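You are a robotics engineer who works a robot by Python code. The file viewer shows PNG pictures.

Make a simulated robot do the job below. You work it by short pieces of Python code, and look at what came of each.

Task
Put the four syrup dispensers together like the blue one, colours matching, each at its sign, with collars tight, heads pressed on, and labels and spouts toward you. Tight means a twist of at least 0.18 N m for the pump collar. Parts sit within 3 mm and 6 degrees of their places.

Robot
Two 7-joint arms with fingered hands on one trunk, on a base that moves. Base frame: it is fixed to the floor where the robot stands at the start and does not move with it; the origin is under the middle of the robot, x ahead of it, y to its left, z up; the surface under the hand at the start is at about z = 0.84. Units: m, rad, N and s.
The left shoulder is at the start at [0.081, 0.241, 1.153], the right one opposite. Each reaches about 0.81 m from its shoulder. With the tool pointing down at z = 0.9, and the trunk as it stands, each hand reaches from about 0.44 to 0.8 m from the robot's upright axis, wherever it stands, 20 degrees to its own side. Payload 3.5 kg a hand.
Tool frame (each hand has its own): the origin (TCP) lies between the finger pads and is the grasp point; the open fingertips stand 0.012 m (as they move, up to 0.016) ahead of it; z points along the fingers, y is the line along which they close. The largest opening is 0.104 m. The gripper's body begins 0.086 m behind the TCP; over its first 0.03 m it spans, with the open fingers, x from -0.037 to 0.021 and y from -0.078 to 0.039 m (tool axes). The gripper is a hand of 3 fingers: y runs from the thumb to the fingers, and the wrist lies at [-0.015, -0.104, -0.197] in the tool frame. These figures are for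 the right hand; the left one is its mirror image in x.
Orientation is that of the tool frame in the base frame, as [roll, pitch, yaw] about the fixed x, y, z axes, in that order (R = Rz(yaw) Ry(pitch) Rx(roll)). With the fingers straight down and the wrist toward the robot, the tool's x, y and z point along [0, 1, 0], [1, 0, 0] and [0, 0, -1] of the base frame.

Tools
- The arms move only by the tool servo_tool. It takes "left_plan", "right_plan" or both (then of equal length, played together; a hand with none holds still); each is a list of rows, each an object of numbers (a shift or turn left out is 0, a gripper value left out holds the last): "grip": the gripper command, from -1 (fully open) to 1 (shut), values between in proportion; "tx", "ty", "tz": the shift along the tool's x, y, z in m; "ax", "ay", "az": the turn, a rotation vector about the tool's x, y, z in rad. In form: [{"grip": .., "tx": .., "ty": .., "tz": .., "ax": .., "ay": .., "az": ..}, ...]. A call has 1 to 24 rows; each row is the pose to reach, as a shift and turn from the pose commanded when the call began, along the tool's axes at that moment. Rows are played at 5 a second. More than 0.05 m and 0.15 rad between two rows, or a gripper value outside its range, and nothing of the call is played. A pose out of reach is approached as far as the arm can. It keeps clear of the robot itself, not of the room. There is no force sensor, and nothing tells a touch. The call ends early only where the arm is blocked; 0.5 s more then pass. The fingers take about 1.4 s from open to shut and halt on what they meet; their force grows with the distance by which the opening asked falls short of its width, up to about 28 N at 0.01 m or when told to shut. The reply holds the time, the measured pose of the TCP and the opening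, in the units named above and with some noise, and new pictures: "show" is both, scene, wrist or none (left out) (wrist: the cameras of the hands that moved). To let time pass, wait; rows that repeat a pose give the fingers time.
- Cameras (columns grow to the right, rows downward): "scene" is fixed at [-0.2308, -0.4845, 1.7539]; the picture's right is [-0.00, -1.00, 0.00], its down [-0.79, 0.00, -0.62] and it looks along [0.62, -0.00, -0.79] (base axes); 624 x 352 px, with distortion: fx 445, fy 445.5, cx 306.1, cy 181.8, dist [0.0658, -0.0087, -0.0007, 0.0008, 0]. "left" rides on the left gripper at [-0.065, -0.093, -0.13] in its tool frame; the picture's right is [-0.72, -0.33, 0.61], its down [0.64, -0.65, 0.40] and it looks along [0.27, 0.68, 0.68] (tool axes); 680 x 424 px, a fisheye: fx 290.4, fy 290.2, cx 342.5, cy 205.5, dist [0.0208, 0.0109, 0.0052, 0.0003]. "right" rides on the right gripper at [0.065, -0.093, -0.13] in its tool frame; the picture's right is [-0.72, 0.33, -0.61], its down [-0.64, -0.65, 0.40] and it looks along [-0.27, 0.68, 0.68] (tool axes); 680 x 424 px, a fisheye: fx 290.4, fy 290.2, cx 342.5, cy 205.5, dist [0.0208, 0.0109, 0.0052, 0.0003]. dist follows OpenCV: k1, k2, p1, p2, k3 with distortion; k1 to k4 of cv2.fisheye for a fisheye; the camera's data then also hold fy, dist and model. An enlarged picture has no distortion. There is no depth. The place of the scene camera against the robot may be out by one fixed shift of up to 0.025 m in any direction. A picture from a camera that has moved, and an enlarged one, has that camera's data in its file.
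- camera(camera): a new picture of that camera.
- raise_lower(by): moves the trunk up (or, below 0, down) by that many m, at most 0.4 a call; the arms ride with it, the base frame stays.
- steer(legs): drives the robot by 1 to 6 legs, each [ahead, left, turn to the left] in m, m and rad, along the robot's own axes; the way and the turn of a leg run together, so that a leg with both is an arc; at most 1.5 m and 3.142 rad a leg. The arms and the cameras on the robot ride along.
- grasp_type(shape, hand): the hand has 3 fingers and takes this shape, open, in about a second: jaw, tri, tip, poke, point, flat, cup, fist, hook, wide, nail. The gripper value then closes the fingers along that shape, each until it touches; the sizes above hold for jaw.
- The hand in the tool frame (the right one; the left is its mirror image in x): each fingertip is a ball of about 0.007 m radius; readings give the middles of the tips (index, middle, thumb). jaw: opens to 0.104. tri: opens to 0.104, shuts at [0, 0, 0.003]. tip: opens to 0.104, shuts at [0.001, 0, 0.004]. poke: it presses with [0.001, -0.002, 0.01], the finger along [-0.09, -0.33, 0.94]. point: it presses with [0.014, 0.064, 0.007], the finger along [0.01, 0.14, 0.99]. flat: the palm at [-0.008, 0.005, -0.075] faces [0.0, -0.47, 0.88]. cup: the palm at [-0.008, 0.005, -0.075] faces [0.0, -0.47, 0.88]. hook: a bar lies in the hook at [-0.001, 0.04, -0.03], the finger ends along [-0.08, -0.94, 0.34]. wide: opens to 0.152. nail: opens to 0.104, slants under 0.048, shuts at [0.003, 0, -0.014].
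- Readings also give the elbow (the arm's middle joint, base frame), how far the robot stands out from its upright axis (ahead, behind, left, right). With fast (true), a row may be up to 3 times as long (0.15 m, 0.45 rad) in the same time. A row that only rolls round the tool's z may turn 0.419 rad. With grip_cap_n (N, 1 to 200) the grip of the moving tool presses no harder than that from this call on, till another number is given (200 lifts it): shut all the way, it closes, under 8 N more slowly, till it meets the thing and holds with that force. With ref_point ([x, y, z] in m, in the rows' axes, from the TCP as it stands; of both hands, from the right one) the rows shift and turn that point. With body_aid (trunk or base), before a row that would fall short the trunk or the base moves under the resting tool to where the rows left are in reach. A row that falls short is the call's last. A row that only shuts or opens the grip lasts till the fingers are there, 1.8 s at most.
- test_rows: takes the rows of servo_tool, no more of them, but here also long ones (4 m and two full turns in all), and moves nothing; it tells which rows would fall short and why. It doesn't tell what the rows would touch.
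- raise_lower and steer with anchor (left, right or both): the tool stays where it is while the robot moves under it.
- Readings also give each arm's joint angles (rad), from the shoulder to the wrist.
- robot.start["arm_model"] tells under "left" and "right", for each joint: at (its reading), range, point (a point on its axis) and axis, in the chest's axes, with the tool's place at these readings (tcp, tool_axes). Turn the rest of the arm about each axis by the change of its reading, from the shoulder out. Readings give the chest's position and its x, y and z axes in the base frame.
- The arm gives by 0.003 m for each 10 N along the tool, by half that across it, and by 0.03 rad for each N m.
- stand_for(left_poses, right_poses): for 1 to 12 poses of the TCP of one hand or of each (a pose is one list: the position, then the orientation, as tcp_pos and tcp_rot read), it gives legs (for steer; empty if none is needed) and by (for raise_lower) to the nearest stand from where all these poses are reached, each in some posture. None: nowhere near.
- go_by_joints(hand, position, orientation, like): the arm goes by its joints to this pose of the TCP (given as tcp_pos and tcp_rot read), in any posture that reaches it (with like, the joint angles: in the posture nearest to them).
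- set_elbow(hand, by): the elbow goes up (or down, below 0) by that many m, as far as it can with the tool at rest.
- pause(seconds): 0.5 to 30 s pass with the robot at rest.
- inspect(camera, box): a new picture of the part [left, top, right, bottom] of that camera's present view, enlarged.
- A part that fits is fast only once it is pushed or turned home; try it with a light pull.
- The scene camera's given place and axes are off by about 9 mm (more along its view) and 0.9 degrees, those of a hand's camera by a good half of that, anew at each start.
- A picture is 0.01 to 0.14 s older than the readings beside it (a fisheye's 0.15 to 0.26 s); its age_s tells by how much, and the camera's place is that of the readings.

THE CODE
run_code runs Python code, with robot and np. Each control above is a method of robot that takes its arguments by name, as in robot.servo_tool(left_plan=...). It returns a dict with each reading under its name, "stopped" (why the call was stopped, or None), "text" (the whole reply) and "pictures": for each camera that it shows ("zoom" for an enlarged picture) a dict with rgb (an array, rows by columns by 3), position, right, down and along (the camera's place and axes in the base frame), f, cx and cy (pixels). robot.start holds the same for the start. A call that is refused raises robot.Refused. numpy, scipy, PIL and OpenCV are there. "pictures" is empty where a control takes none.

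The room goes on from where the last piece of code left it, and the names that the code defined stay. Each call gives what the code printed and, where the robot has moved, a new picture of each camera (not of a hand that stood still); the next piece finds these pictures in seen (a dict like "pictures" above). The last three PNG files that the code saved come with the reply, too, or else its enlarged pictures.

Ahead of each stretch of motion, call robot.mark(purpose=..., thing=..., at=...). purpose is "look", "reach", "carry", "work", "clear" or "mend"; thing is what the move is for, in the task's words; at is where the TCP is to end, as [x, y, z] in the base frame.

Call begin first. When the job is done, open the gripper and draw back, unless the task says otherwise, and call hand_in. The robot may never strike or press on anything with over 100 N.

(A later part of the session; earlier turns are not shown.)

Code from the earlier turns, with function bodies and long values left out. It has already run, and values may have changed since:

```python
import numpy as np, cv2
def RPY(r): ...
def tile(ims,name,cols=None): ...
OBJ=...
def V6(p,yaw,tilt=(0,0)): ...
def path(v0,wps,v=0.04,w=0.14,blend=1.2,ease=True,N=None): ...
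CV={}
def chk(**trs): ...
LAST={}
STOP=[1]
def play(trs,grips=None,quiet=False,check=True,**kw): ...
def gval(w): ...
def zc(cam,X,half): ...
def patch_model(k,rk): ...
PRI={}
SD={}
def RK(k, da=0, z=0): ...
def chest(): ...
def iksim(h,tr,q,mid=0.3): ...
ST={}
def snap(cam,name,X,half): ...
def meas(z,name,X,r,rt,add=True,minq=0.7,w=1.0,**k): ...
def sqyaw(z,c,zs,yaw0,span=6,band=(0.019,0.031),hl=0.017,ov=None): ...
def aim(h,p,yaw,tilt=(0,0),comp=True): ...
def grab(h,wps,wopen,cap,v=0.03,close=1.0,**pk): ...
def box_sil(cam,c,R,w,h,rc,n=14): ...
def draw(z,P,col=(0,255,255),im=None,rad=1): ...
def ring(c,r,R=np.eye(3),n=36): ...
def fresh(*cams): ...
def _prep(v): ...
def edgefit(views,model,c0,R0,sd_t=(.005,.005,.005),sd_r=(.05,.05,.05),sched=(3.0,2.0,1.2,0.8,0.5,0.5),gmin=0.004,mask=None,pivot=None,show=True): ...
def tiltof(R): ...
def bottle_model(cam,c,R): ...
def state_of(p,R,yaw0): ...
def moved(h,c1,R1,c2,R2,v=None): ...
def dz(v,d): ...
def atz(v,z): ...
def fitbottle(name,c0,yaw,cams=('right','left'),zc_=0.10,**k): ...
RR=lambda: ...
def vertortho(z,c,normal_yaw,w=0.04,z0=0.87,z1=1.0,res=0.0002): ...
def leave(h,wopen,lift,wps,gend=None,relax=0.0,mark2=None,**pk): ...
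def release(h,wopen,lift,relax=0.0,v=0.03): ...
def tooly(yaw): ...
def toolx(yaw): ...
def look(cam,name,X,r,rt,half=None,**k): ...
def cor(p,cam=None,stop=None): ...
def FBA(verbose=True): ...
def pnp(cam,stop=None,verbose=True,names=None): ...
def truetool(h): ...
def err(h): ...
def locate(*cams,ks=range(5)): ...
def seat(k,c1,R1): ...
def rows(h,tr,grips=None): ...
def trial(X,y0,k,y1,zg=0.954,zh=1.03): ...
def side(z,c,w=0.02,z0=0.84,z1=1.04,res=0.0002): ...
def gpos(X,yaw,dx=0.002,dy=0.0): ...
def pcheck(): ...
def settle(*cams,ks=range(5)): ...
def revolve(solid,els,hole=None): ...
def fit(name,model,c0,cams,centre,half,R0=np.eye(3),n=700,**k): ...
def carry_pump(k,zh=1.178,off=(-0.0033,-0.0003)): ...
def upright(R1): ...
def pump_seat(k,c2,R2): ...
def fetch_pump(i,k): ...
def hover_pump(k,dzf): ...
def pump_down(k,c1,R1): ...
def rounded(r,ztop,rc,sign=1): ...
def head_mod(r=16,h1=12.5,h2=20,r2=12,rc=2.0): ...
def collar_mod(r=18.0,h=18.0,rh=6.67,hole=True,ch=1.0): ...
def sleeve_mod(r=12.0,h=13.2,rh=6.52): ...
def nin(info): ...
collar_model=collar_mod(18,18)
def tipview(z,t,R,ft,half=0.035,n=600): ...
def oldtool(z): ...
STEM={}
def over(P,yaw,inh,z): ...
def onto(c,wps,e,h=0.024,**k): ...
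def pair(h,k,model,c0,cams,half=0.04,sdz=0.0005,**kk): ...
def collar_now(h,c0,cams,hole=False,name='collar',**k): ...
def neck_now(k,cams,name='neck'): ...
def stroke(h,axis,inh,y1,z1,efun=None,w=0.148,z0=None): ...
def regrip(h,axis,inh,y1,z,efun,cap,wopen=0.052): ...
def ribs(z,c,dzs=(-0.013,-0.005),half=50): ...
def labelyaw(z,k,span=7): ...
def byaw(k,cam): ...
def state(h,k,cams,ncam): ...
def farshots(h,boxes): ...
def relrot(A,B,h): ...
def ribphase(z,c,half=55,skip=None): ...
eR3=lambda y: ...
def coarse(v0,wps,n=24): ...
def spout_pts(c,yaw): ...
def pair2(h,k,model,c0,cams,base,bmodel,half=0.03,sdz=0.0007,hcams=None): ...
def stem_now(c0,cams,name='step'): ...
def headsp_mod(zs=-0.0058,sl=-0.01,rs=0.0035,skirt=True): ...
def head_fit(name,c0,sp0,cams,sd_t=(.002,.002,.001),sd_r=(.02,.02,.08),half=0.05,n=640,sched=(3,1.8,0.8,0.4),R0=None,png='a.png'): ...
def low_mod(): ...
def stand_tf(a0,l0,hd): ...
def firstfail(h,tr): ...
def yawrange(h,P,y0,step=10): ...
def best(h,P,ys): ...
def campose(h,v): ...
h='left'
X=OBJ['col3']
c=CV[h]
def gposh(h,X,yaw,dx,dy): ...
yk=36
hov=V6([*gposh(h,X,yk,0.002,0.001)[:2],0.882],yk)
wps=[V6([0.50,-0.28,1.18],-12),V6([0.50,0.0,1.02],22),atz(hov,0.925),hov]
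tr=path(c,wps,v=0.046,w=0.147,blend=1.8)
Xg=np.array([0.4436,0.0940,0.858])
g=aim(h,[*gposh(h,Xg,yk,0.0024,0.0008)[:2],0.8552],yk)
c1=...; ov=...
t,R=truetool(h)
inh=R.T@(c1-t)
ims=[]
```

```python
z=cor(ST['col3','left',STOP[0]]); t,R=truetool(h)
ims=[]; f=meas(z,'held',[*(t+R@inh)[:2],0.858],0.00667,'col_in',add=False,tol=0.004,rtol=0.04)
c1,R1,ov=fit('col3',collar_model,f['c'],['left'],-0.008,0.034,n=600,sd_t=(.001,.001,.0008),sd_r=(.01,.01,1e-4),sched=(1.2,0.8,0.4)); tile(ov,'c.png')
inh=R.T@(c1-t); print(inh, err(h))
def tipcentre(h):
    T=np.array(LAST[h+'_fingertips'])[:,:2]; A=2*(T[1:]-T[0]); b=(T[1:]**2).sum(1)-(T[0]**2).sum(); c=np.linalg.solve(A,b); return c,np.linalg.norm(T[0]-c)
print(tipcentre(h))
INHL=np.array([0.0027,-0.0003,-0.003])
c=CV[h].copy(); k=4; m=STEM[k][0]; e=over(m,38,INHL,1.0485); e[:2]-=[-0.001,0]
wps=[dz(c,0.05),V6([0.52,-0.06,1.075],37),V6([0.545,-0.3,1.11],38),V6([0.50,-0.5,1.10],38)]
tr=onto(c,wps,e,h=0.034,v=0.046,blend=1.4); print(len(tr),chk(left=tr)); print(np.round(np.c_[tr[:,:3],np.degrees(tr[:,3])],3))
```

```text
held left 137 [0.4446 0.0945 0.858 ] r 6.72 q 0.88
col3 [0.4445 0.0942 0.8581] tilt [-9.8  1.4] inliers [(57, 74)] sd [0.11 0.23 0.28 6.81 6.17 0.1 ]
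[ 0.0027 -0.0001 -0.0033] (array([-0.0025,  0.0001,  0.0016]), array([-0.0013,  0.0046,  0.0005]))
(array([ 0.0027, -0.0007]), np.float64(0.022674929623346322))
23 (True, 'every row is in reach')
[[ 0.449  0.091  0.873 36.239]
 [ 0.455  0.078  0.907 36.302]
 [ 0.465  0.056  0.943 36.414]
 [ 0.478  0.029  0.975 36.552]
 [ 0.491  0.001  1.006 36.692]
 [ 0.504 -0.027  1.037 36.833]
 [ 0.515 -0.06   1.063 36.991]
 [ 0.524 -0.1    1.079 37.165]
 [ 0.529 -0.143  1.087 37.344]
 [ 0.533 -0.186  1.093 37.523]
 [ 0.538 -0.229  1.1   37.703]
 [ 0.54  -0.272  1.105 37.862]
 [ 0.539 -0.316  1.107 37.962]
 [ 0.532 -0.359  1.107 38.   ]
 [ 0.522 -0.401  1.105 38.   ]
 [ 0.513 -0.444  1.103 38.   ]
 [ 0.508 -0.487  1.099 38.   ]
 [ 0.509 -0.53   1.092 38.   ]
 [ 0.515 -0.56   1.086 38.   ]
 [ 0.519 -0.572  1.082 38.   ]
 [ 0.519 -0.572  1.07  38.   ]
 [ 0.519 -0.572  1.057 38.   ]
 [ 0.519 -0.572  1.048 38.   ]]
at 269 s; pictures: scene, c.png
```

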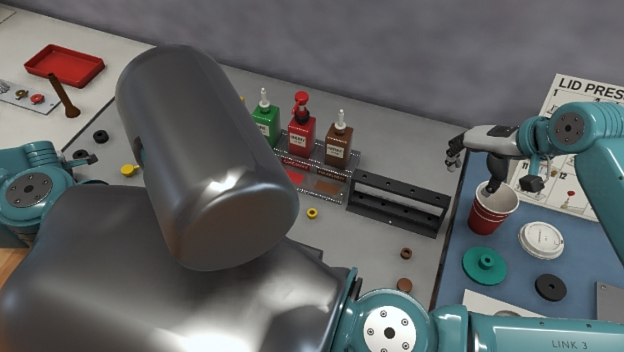

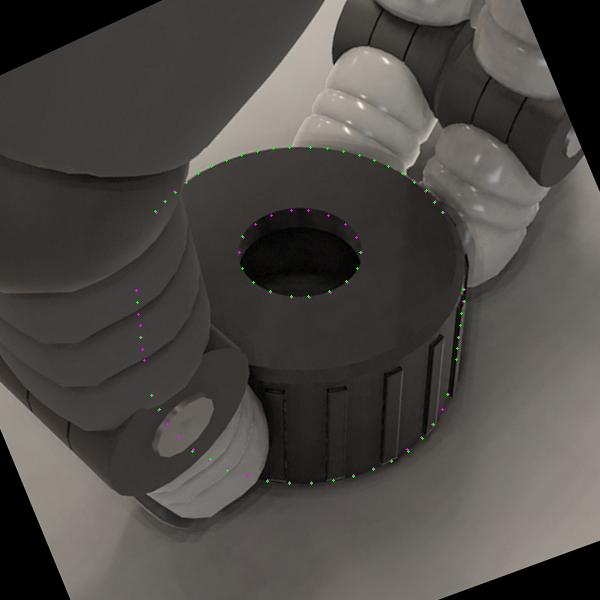

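```python
robot.mark(purpose='carry',thing='pump collar onto the brown bottle',at=[float(e[0]),float(e[1]),1.005])
play({h:tr},check=False)
settle('left','right','scene'); t,R=truetool(h)
c1,R1,cs,Rs=pair(h,k,collar_model,t+R@inh,['left','right','scene'])
print('in tool',R.T@(c1-t),tipcentre(h))
cn,Rn=neck_now(k,['left','right','scene'])
```

```text
left tcp [ 0.5166 -0.5726  1.0504] -cmd mm [-1.9 -0.6  1.9] rot mrad [-1.2 -1.2 -4.1] yaw 38.0 open 0.0275 q [1.733, -0.401, -1.592, 0.513, 1.014, -1.805, 1.859] t 274.4
left settled: true-cmd [-2.2 -0.9  2.1] [-1.4 -0.8 -4.7] pnp [0. 0. 0. 0. 0. 0.] 0
right settled: true-cmd [-0.6 -0.1  0.6] [-1.7 -0.3 -0.1] pnp [-0.3  0.5 -0.2 -1.1 -0.2  1.5] 4
held [ 0.5144 -0.5711  1.0538] tilt [-11.1   9. ] inliers [(39, 74), (46, 74), (56, 74)] sd [0.06 0.05 0.05 5.04 3.85 0.1 ]
stem [ 0.5159 -0.5699  0.9978] tilt [ 1.9 -1.6] inliers [(34, 52), (35, 52), (40, 52)] sd [0.05 0.05 0.06 3.1  3.28 0.1 ]
held-stem mm [-1.6 -1.2 56.1] stem moved [ 0.3  0.2 -0.1]
in tool [ 0.0026 -0.0005 -0.0033] (array([ 0.0039, -0.0006]), np.float64(0.022117536085518995))
neck [ 0.5159 -0.5699  0.9947] tilt [-2.5 -2.2] inliers [(61, 100), (55, 86), (53, 86)] sd [0.07 0.06 0.06 1.39 1.65 2.12]
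  bottle yaw-rack -0.4 off pocket (a,l) [-0.7  0.2]
at 275 s; pictures: scene, left, a.png, b.png
```

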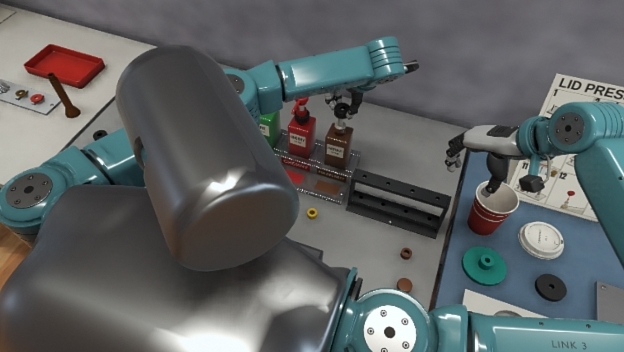

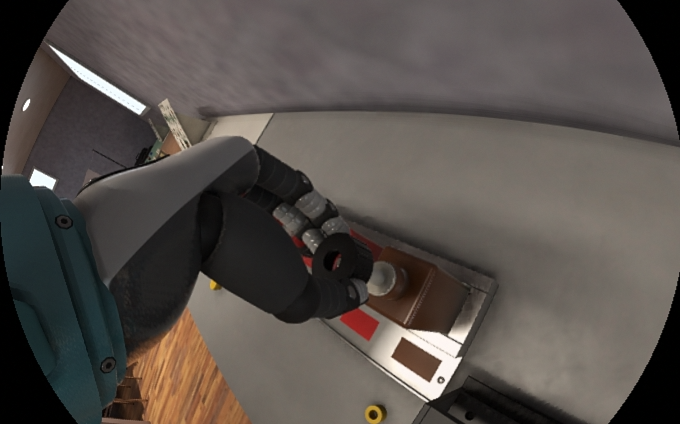

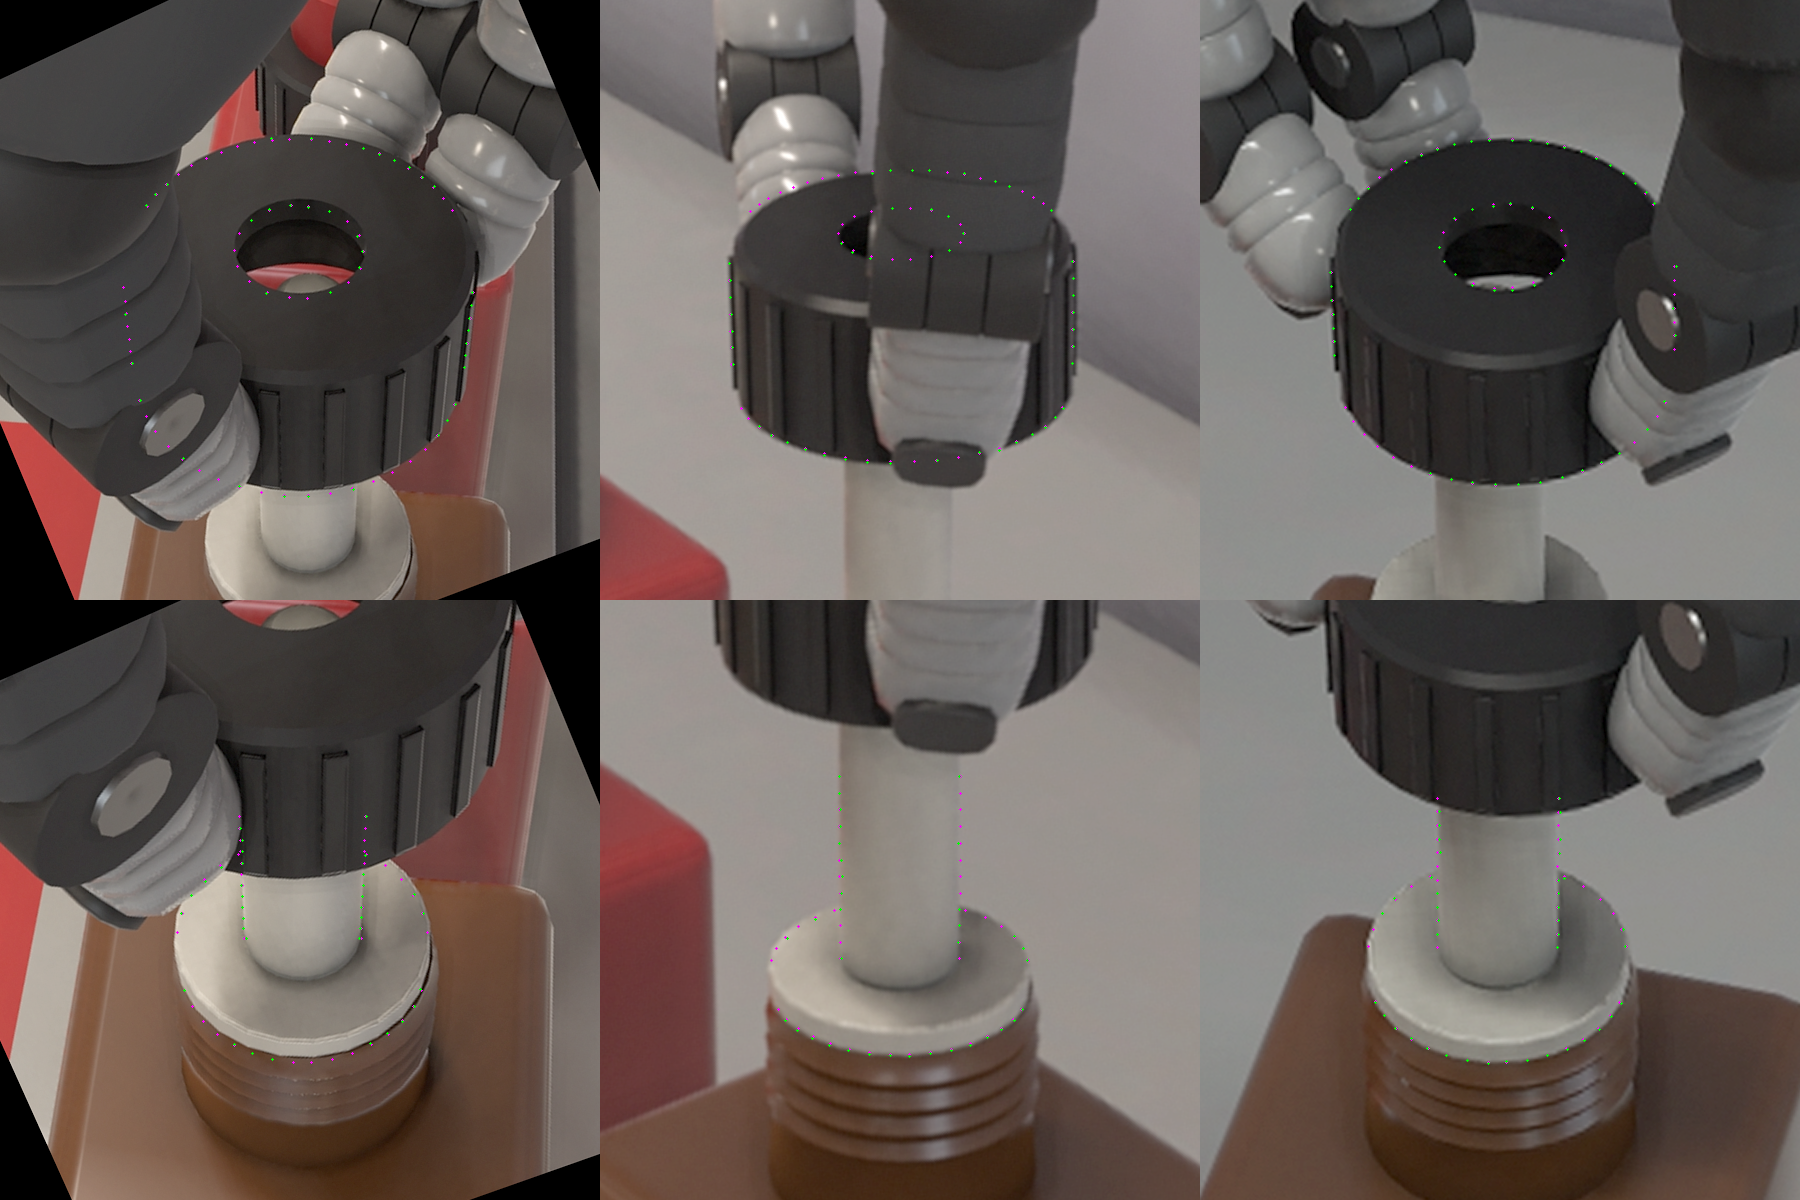

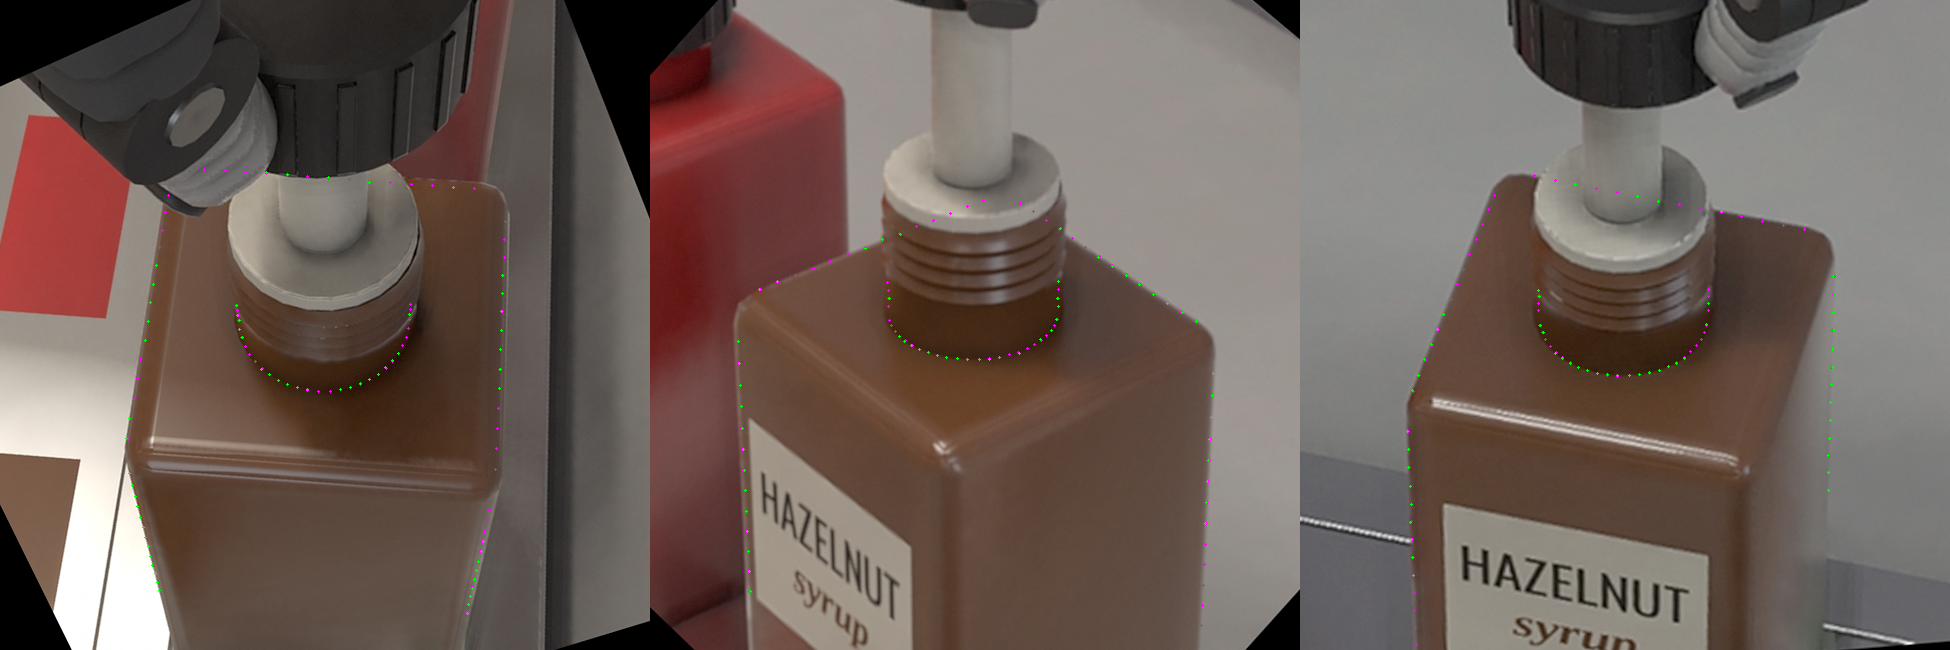

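```python
a=moved(h,c1,R1,np.array([cs[0],cs[1],1.047]),upright(R1)); print(a-CV[h])
tr=np.array([atz(a,a[2]+0.003),a,dz(a,-0.004),dz(a,-0.008),dz(a,-0.013),dz(a,-0.02),dz(a,-0.026),dz(a,-0.029)])
play({h:tr})
settle('left','right','scene'); t,R=truetool(h)
c1,R1=collar_now(h,t+R@inh,['left','right','scene'],True)
cn,Rn=neck_now(k,['left','right','scene']); print('collar-neck',(c1-cn)*1e3,(c1+R1@[0,0,-0.018]-cn)*1e3)
```

```text
[ 0.0016  0.0013 -0.0068 -0.      0.0111 -0.009 ]
left tcp [ 0.5195 -0.5702  1.0128] -cmd mm [-0.6  0.5  0.1] rot mrad [ 1.6  1.3 -4.8] yaw 38.0 open 0.0276 q [1.656, -0.414, -1.62, 0.49, 0.97, -1.759, 1.878] t 276.8
left settled: true-cmd [-0.4  0.6  0. ] [ 0.8  1.  -4.8] pnp [0. 0. 0. 0. 0. 0.] 0
right settled: true-cmd [-0.6 -0.2  0.5] [-1.7 -0.3 -0.1] pnp [-0.3  0.6 -0.2 -1.1 -0.2  1.6] 4
collar [ 0.517  -0.5695  1.0167] tilt [-10.8   6.7] inliers [(42, 74), (57, 74), (53, 74)] sd [0.06 0.05 0.05 4.48 4.   0.1 ]
in tool [ 0.0021 -0.0017 -0.0041]
neck [ 0.5166 -0.5697  0.9941] tilt [-0.8 -0.3] inliers [(72, 100), (60, 86), (55, 86)] sd [0.07 0.06 0.05 1.48 1.38 1.8 ]
  bottle yaw-rack 0.4 off pocket (a,l) [-0.1  0.7]
collar-neck [ 0.3555  0.1852 22.6073] [ 0.2357 -0.0089  4.6087]
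at 277 s; pictures: scene, left, a.png, b.png
```

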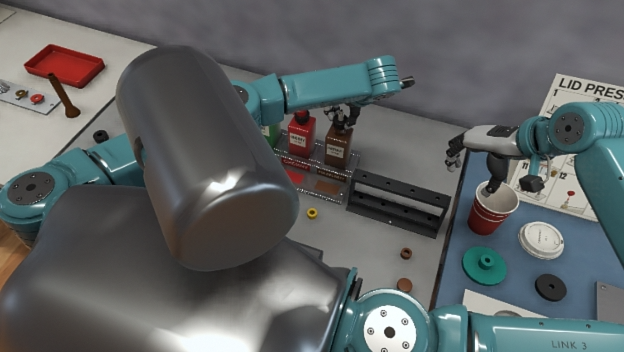

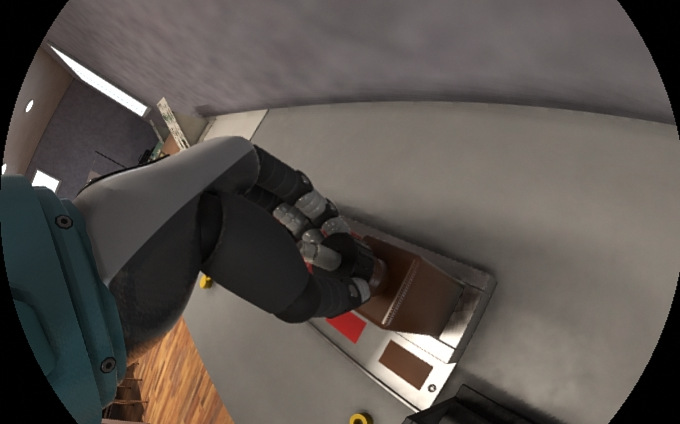

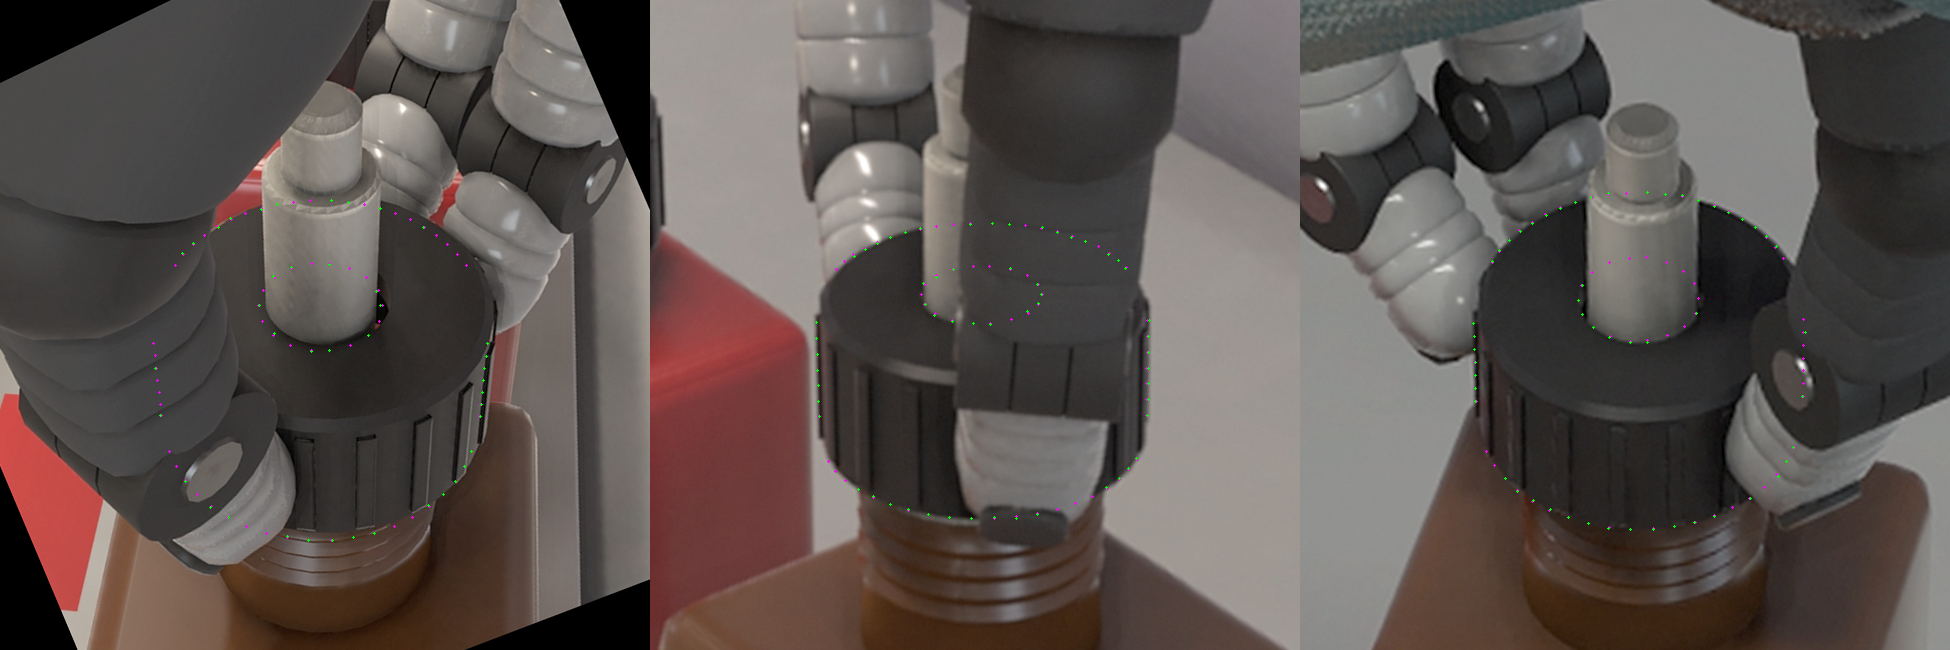

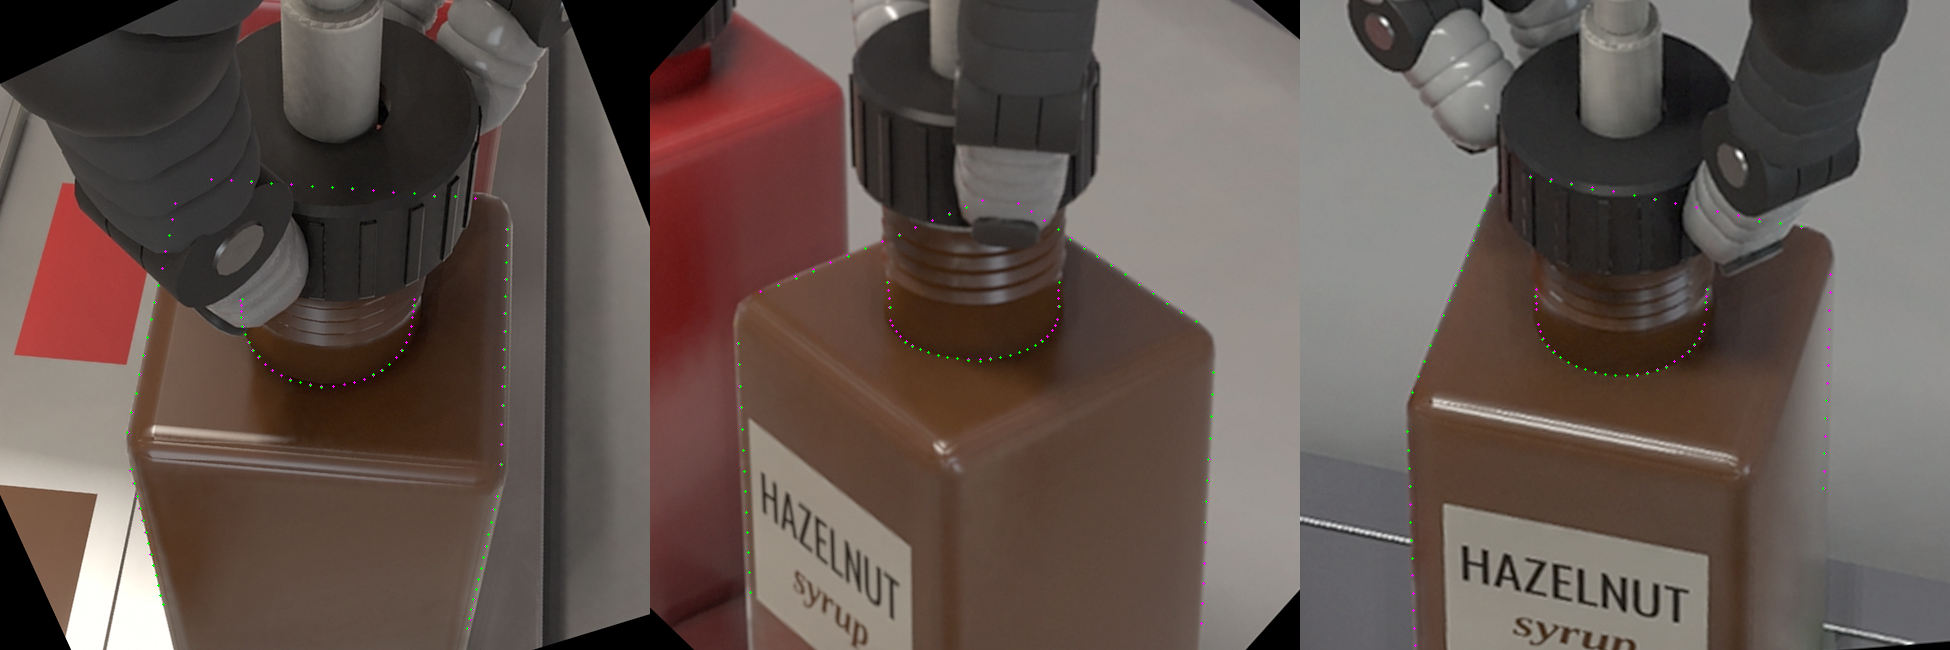

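```python
a=CV[h].copy(); a[:2]+=[-0.0003,-0.0001]
tr=np.array([dz(a,-0.002),dz(a,-0.005),dz(a,-0.008),dz(a,-0.0100)])
play({h:tr})
settle('left','right','scene'); t,R=truetool(h)
c1,R1=collar_now(h,t+R@inh,['left','right','scene'],True); print('collar-neck',(c1-cn)*1e3,tipcentre(h))
```

```text
left tcp [ 0.5188 -0.5706  1.0073] -cmd mm [-1.   0.2  4.6] rot mrad [-1.  -1.3 -2.5] yaw 38.0 open 0.028 q [1.646, -0.41, -1.62, 0.494, 0.963, -1.752, 1.885] t 278.4
left settled: true-cmd [-0.8  0.2  4.4] [-1.4 -0.6 -2.9] pnp [0. 0. 0. 0. 0. 0.] 0
right settled: true-cmd [-1.2  0.1  0.6] [-1.9 -0.6 -0. ] pnp [-0.3  0.5 -0.2 -1.1 -0.2  1.5] 4
collar [ 0.5177 -0.5691  1.0119] tilt [ 4.7 12.4] inliers [(51, 74), (49, 74), (45, 74)] sd [0.07 0.05 0.06 4.84 4.35 0.1 ]
in tool [ 0.002   0.     -0.0048]
collar-neck [ 1.0548  0.6526 17.7885] (array([ 0.0047, -0.0004]), np.float64(0.022401970473691593))
at 279 s; pictures: scene, left, a.png
```

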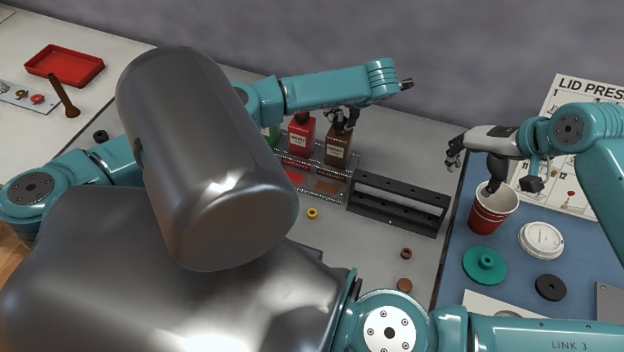

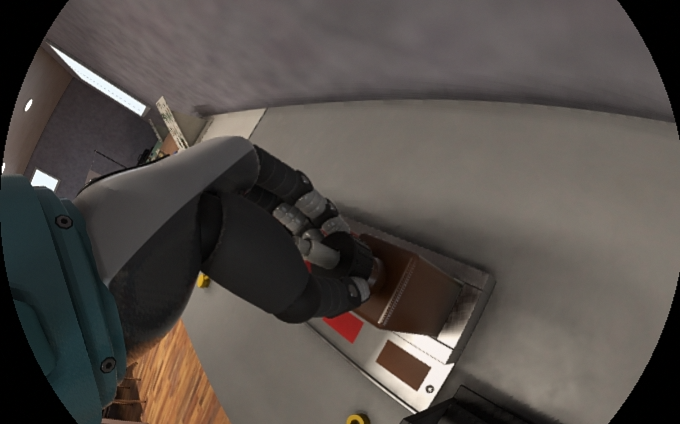

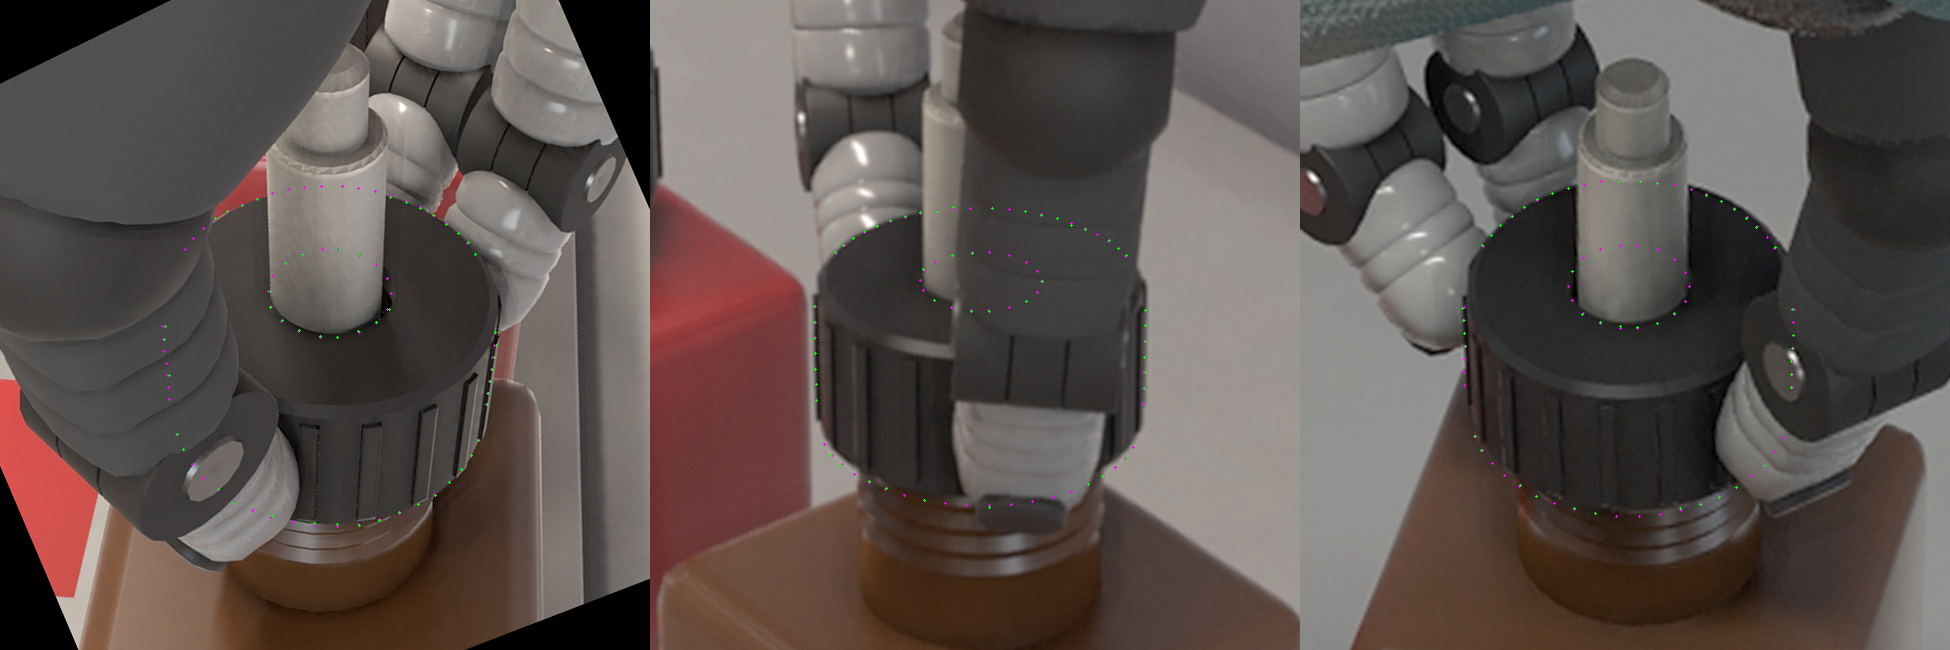

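```python
def sidev(z,c,z0=0.968,z1=1.02,w=0.026,res=0.00008):
    "view square to the line of sight, verticals kept parallel; columns = sideways offset from the axis through c"
    d=np.array(c)[:2]-z['position'][:2]; return vertortho(z,c,np.degrees(np.arctan2(d[1],d[0])),w,z0,z1,res),np.degrees(np.arctan2(d[1],d[0]))
out=[]
for cam in ('left','right','scene'):
    z=zc(cam,[cn[0],cn[1],0.993],0.035); im,az=sidev(z,cn); im=np.clip(255*(im/255.)**0.6,0,255).astype(np.uint8).copy(); print(cam,az)
    for u,col in ((0.013,(0,255,0)),(0.014,(255,255,0)),(0.018,(255,0,255)),(0.006,(0,255,255))):
        for s in (-1,1):
            j=int(round((0.026+s*u)/0.00008))
            for i in range(0,im.shape[0],12): im[i:i+3,j]=col
    out.append(im)
tile(out,'a.png')
```

```text
left 74.12823740313365
right 31.10532292518612
scene -5.784919763688871
at 279 s; pictures: a.png
```

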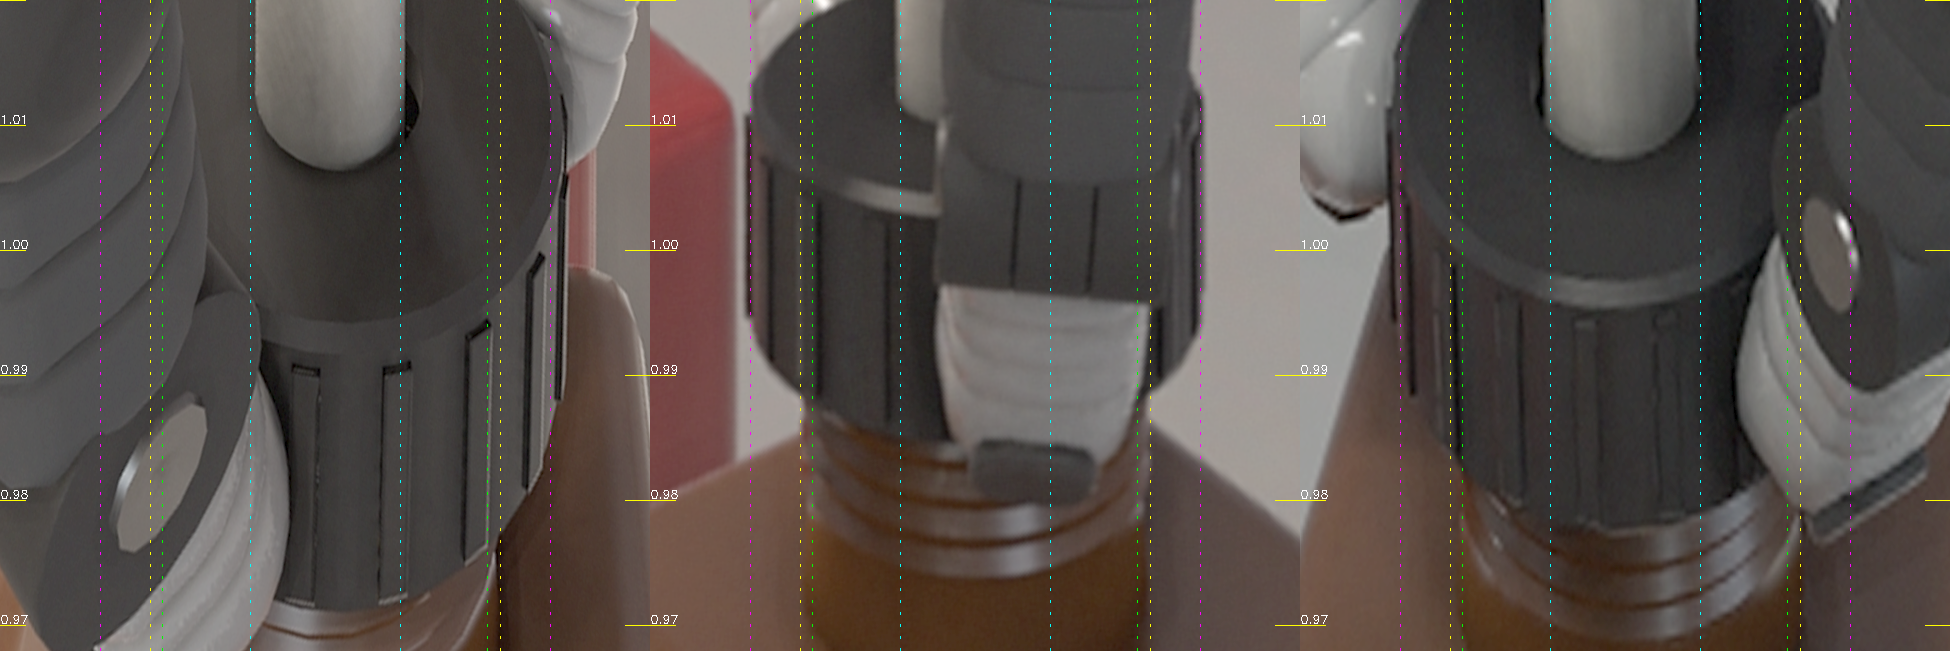

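```python
robot.mark(purpose='mend',thing='pump collar caught on the neck rim',at=[float(CV[h][0]),float(CV[h][1]),1.003])
a=CV[h].copy(); b=a.copy(); b[:2]+=[-0.0012,-0.0007]; b[4:]+=[-0.002,-0.004]
tr=np.array([dz(a,0.0045),dz(b,0.0045),dz(b,0.002),dz(b,-0.0005)])
play({h:tr})
settle('left','right','scene'); t,R=truetool(h)
c1,R1=collar_now(h,t+R@[0.0026,-0.0004,-0.004],['left','right','scene'],True); print('collar-neck',(c1-cn)*1e3,tipcentre(h))
def sides(cn,cams,png='b.png',zc0=0.993):
    out=[]
    for cam in cams:
        z=zc(cam,[cn[0],cn[1],zc0],0.035); im,az=sidev(z,cn,zc0-0.025,zc0+0.027); im=np.clip(255*(im/255.)**0.6,0,255).astype(np.uint8).copy(); print(cam,'az %.0f'%az,end='; ')
        for u,col in ((0.013,(0,255,0)),(0.0184,(255,0,255)),(0.006,(0,255,255))):
            for s in (-1,1):
                j=int(round((0.026+s*u)/0.00008))
                for i in range(0,im.shape[0],12): im[i:i+3,j]=col
        out.append(im)
    tile(out,png); print()
sides(cn,('left','right','scene'))
```

```text
left tcp [ 0.518  -0.5718  1.0028] -cmd mm [-0.6 -0.3  0.6] rot mrad [ 3.7  2.2 -3.4] yaw 38.0 open 0.0281 q [1.635, -0.421, -1.62, 0.482, 0.956, -1.747, 1.885] t 279.8
left settled: true-cmd [-0.7 -0.3  0.6] [ 4.4  1.7 -3.6] pnp [0. 0. 0. 0. 0. 0.] 0
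right settled: true-cmd [-0.7 -0.1  0.7] [-1.8 -0.6  0. ] pnp [-0.3  0.5 -0.2 -1.1 -0.1  1.4] 4
collar [ 0.5164 -0.5702  1.007 ] tilt [-5.   8.2] inliers [(49, 74), (62, 74), (49, 74)] sd [0.06 0.05 0.06 4.29 4.72 0.1 ]
in tool [ 0.0022 -0.0002 -0.0043]
collar-neck [-0.2686 -0.5054 12.9163] (array([ 0.005 , -0.0004]), np.float64(0.02251175196614919))
left az 74; right az 31; scene az -6;
at 280 s; pictures: scene, left, a.png, b.png
```

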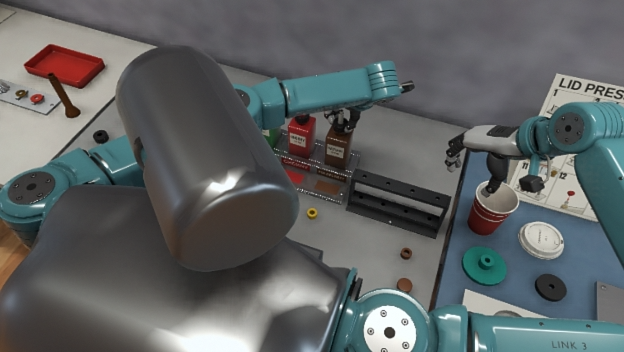

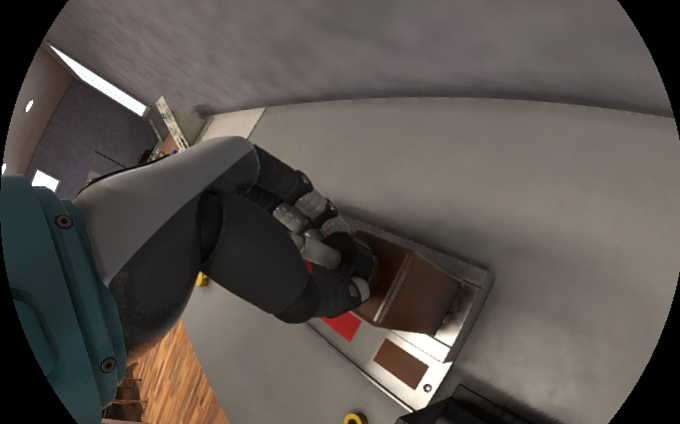

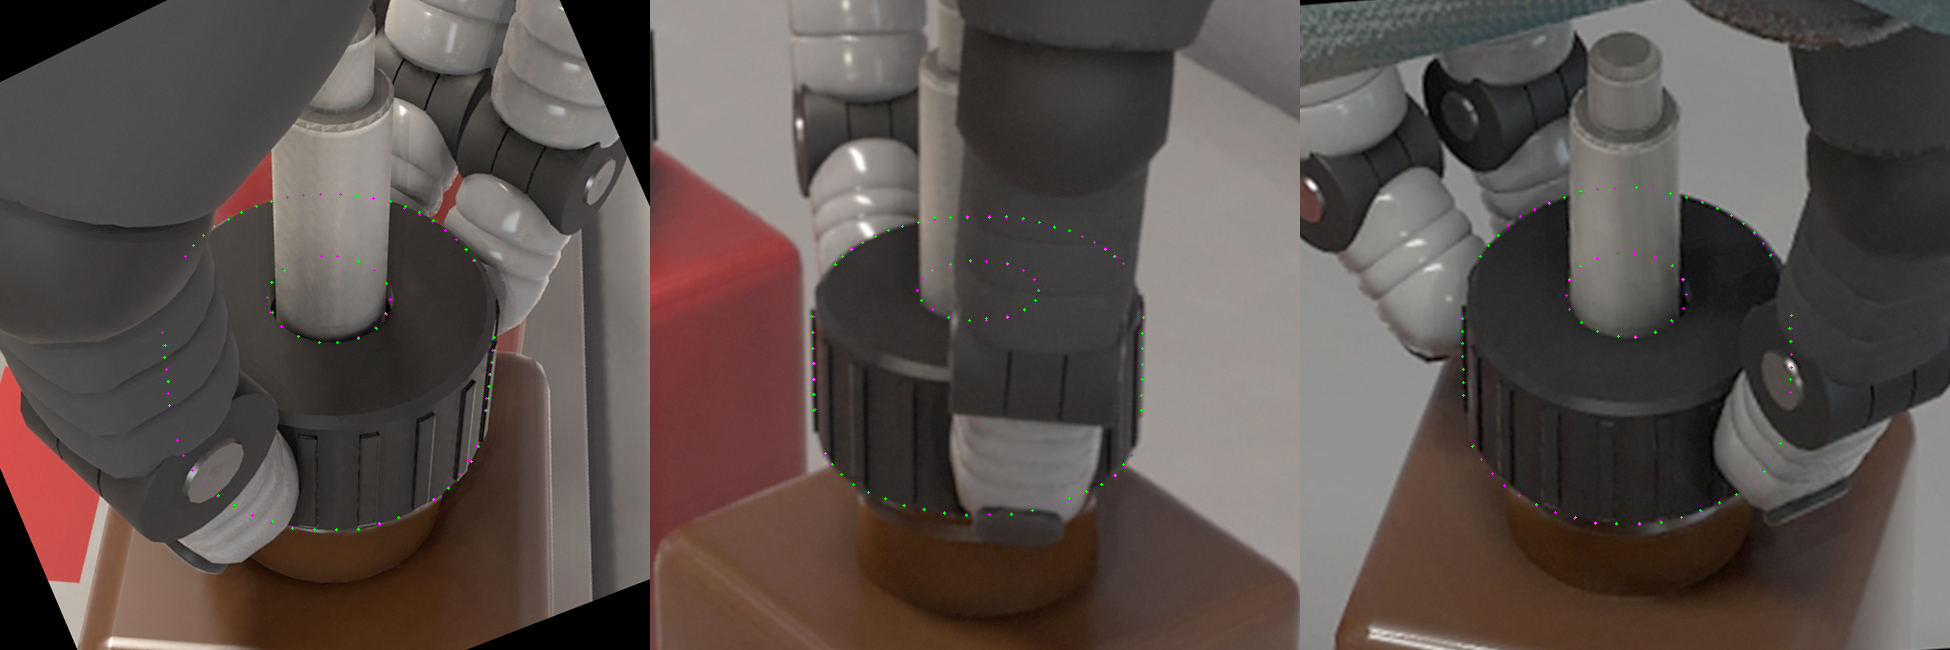

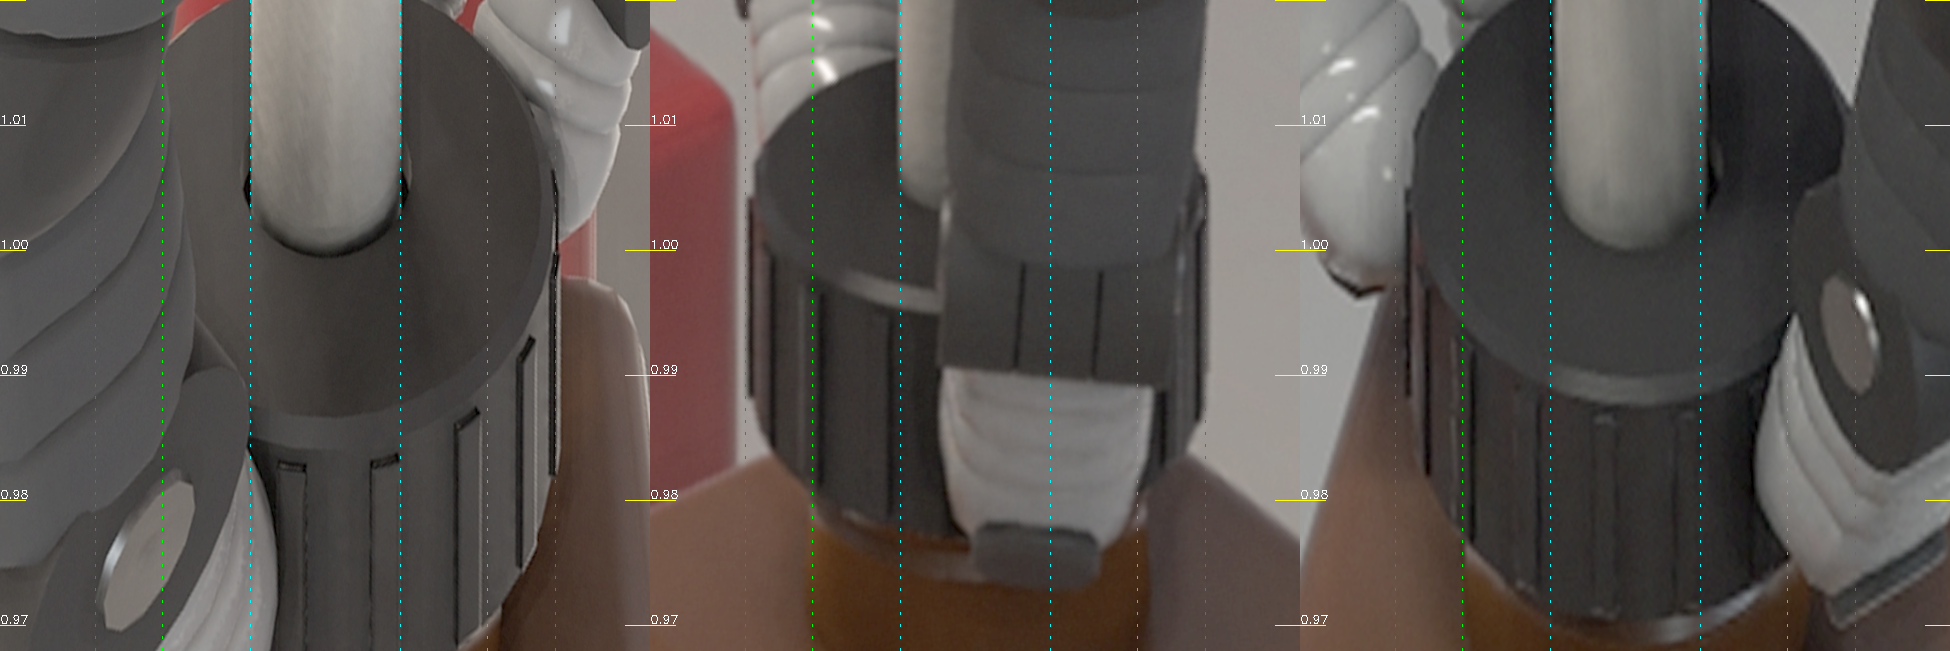

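```python
AXB=np.array([0.5165,-0.5700,1.0]); INHL=np.array([0.0026,-0.0004,-0.0035])
def limits(h,axis,z,inh):
    y0=np.degrees(CV[h][3]); out=[]
    for s in (-1,1):
        ys=y0+s*15*np.arange(1,25); kf,why=firstfail(h,[over(axis,y,inh,z) for y in ys]); 
        if kf is None: out.append((ys[-1],'+')); continue
        ys2=np.r_[ys[:kf],(ys[kf]-s*15)+s*2.5*np.arange(1,min(7,25-kf))]; k2,why=firstfail(h,[over(axis,y,inh,z) for y in ys2]); k2=len(ys2) if k2 is None else k2
        out.append((round(ys2[k2-1] if k2 else y0,1),why))
    return out
print(limits(h,AXB,1.0,INHL),limits(h,AXB,0.996,INHL), LAST["left joints allow a turn about the tool's z of"])
```

```text
[(np.float64(-127.0), ''), (np.float64(40.5), 'joint 2 at its end (1 is at ')] [(np.float64(-127.0), ''), (np.float64(38.0), 'joint 2 at its end (1 is at ')] [2.618, 0.0]
at 280 s; pictures: scene
```

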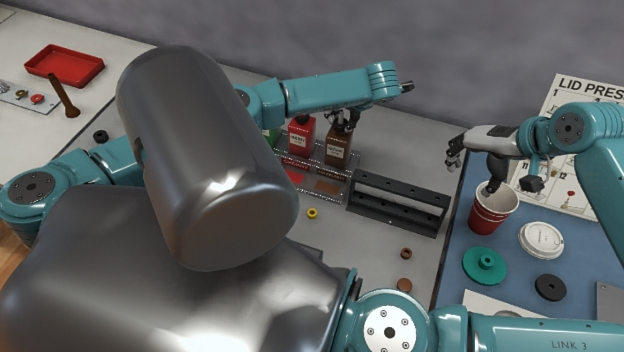

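```python
EF={38:np.array([-0.0007,-0.0003]),-122:np.array([-0.0012,-0.0003])}
def efun(y):
    ks=sorted(EF); return np.array([np.interp(y,ks,[EF[q][i] for q in ks]) for i in range(2)])
robot.mark(purpose='work',thing='screw the pump collar onto the brown bottle',at=[0.5165,-0.57,0.997])
c=CV[h].copy(); tr=stroke(h,AXB,INHL,-122,c[2]-0.0025,efun,z0=c[2]-0.0012); print(len(tr),tr[0]-c)
play({h:tr})
def state2(h,k,cams,ncams,inh,zc_=None):
    settle(*cams); t,R=truetool(h); print('  rd yaw err mrad %.1f'%(1e3*(state_of(t,RPY(LAST[h+'_tcp_rot']),CV[h][3])[3]-CV[h][3])),'tips',LAST[h+'_fingertips'])
    c0=t+R@inh
    if zc_: c0[2]=zc_
    c2,R2=collar_now(h,c0,cams,True); print('  bottle yaw',[np.round(byaw(k,n),1).tolist() for n in ncams]); return c2
c2=state2(h,k,['left','right','scene'],['right','scene'],INHL,1.0058)
```

```text
20 [-0.0001 -0.0001 -0.0003 -0.0735 -0.0014  0.0001]
left tcp [ 0.5126 -0.5689  1.0019] -cmd mm [-2.7 -0.3  2.2] rot mrad [-4.4  3.8 -3.2] yaw -122.0 open 0.029 q [1.574, -0.117, -1.241, 0.372, 1.845, -1.426, -1.339] t 285.0
left settled: true-cmd [-2.7 -0.2  2.3] [-3.9  3.6 -3.5] pnp [0. 0. 0. 0. 0. 0.] 0
right settled: true-cmd [-0.7 -0.2  0.5] [-1.7 -0.3 -0. ] pnp [-0.3  0.5 -0.2 -1.1 -0.2  1.6] 4
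  rd yaw err mrad -0.5 tips [[-0.0058, 0.0184, 0.0028], [0.0104, 0.0198, 0.0033], [-0.0011, -0.023, 0.0031]]
collar [ 0.5149 -0.5697  1.0062] tilt [-4.1 -1.7] inliers [(54, 74), (50, 74), (46, 74)] sd [0.05 0.05 0.04 4.66 4.18 0.1 ]
in tool [ 0.0024 -0.0005 -0.0043]
  bottle yaw [[-1.5, -1.4], [-1.4, -1.4]]
at 285 s; pictures: scene, left, a.png
```

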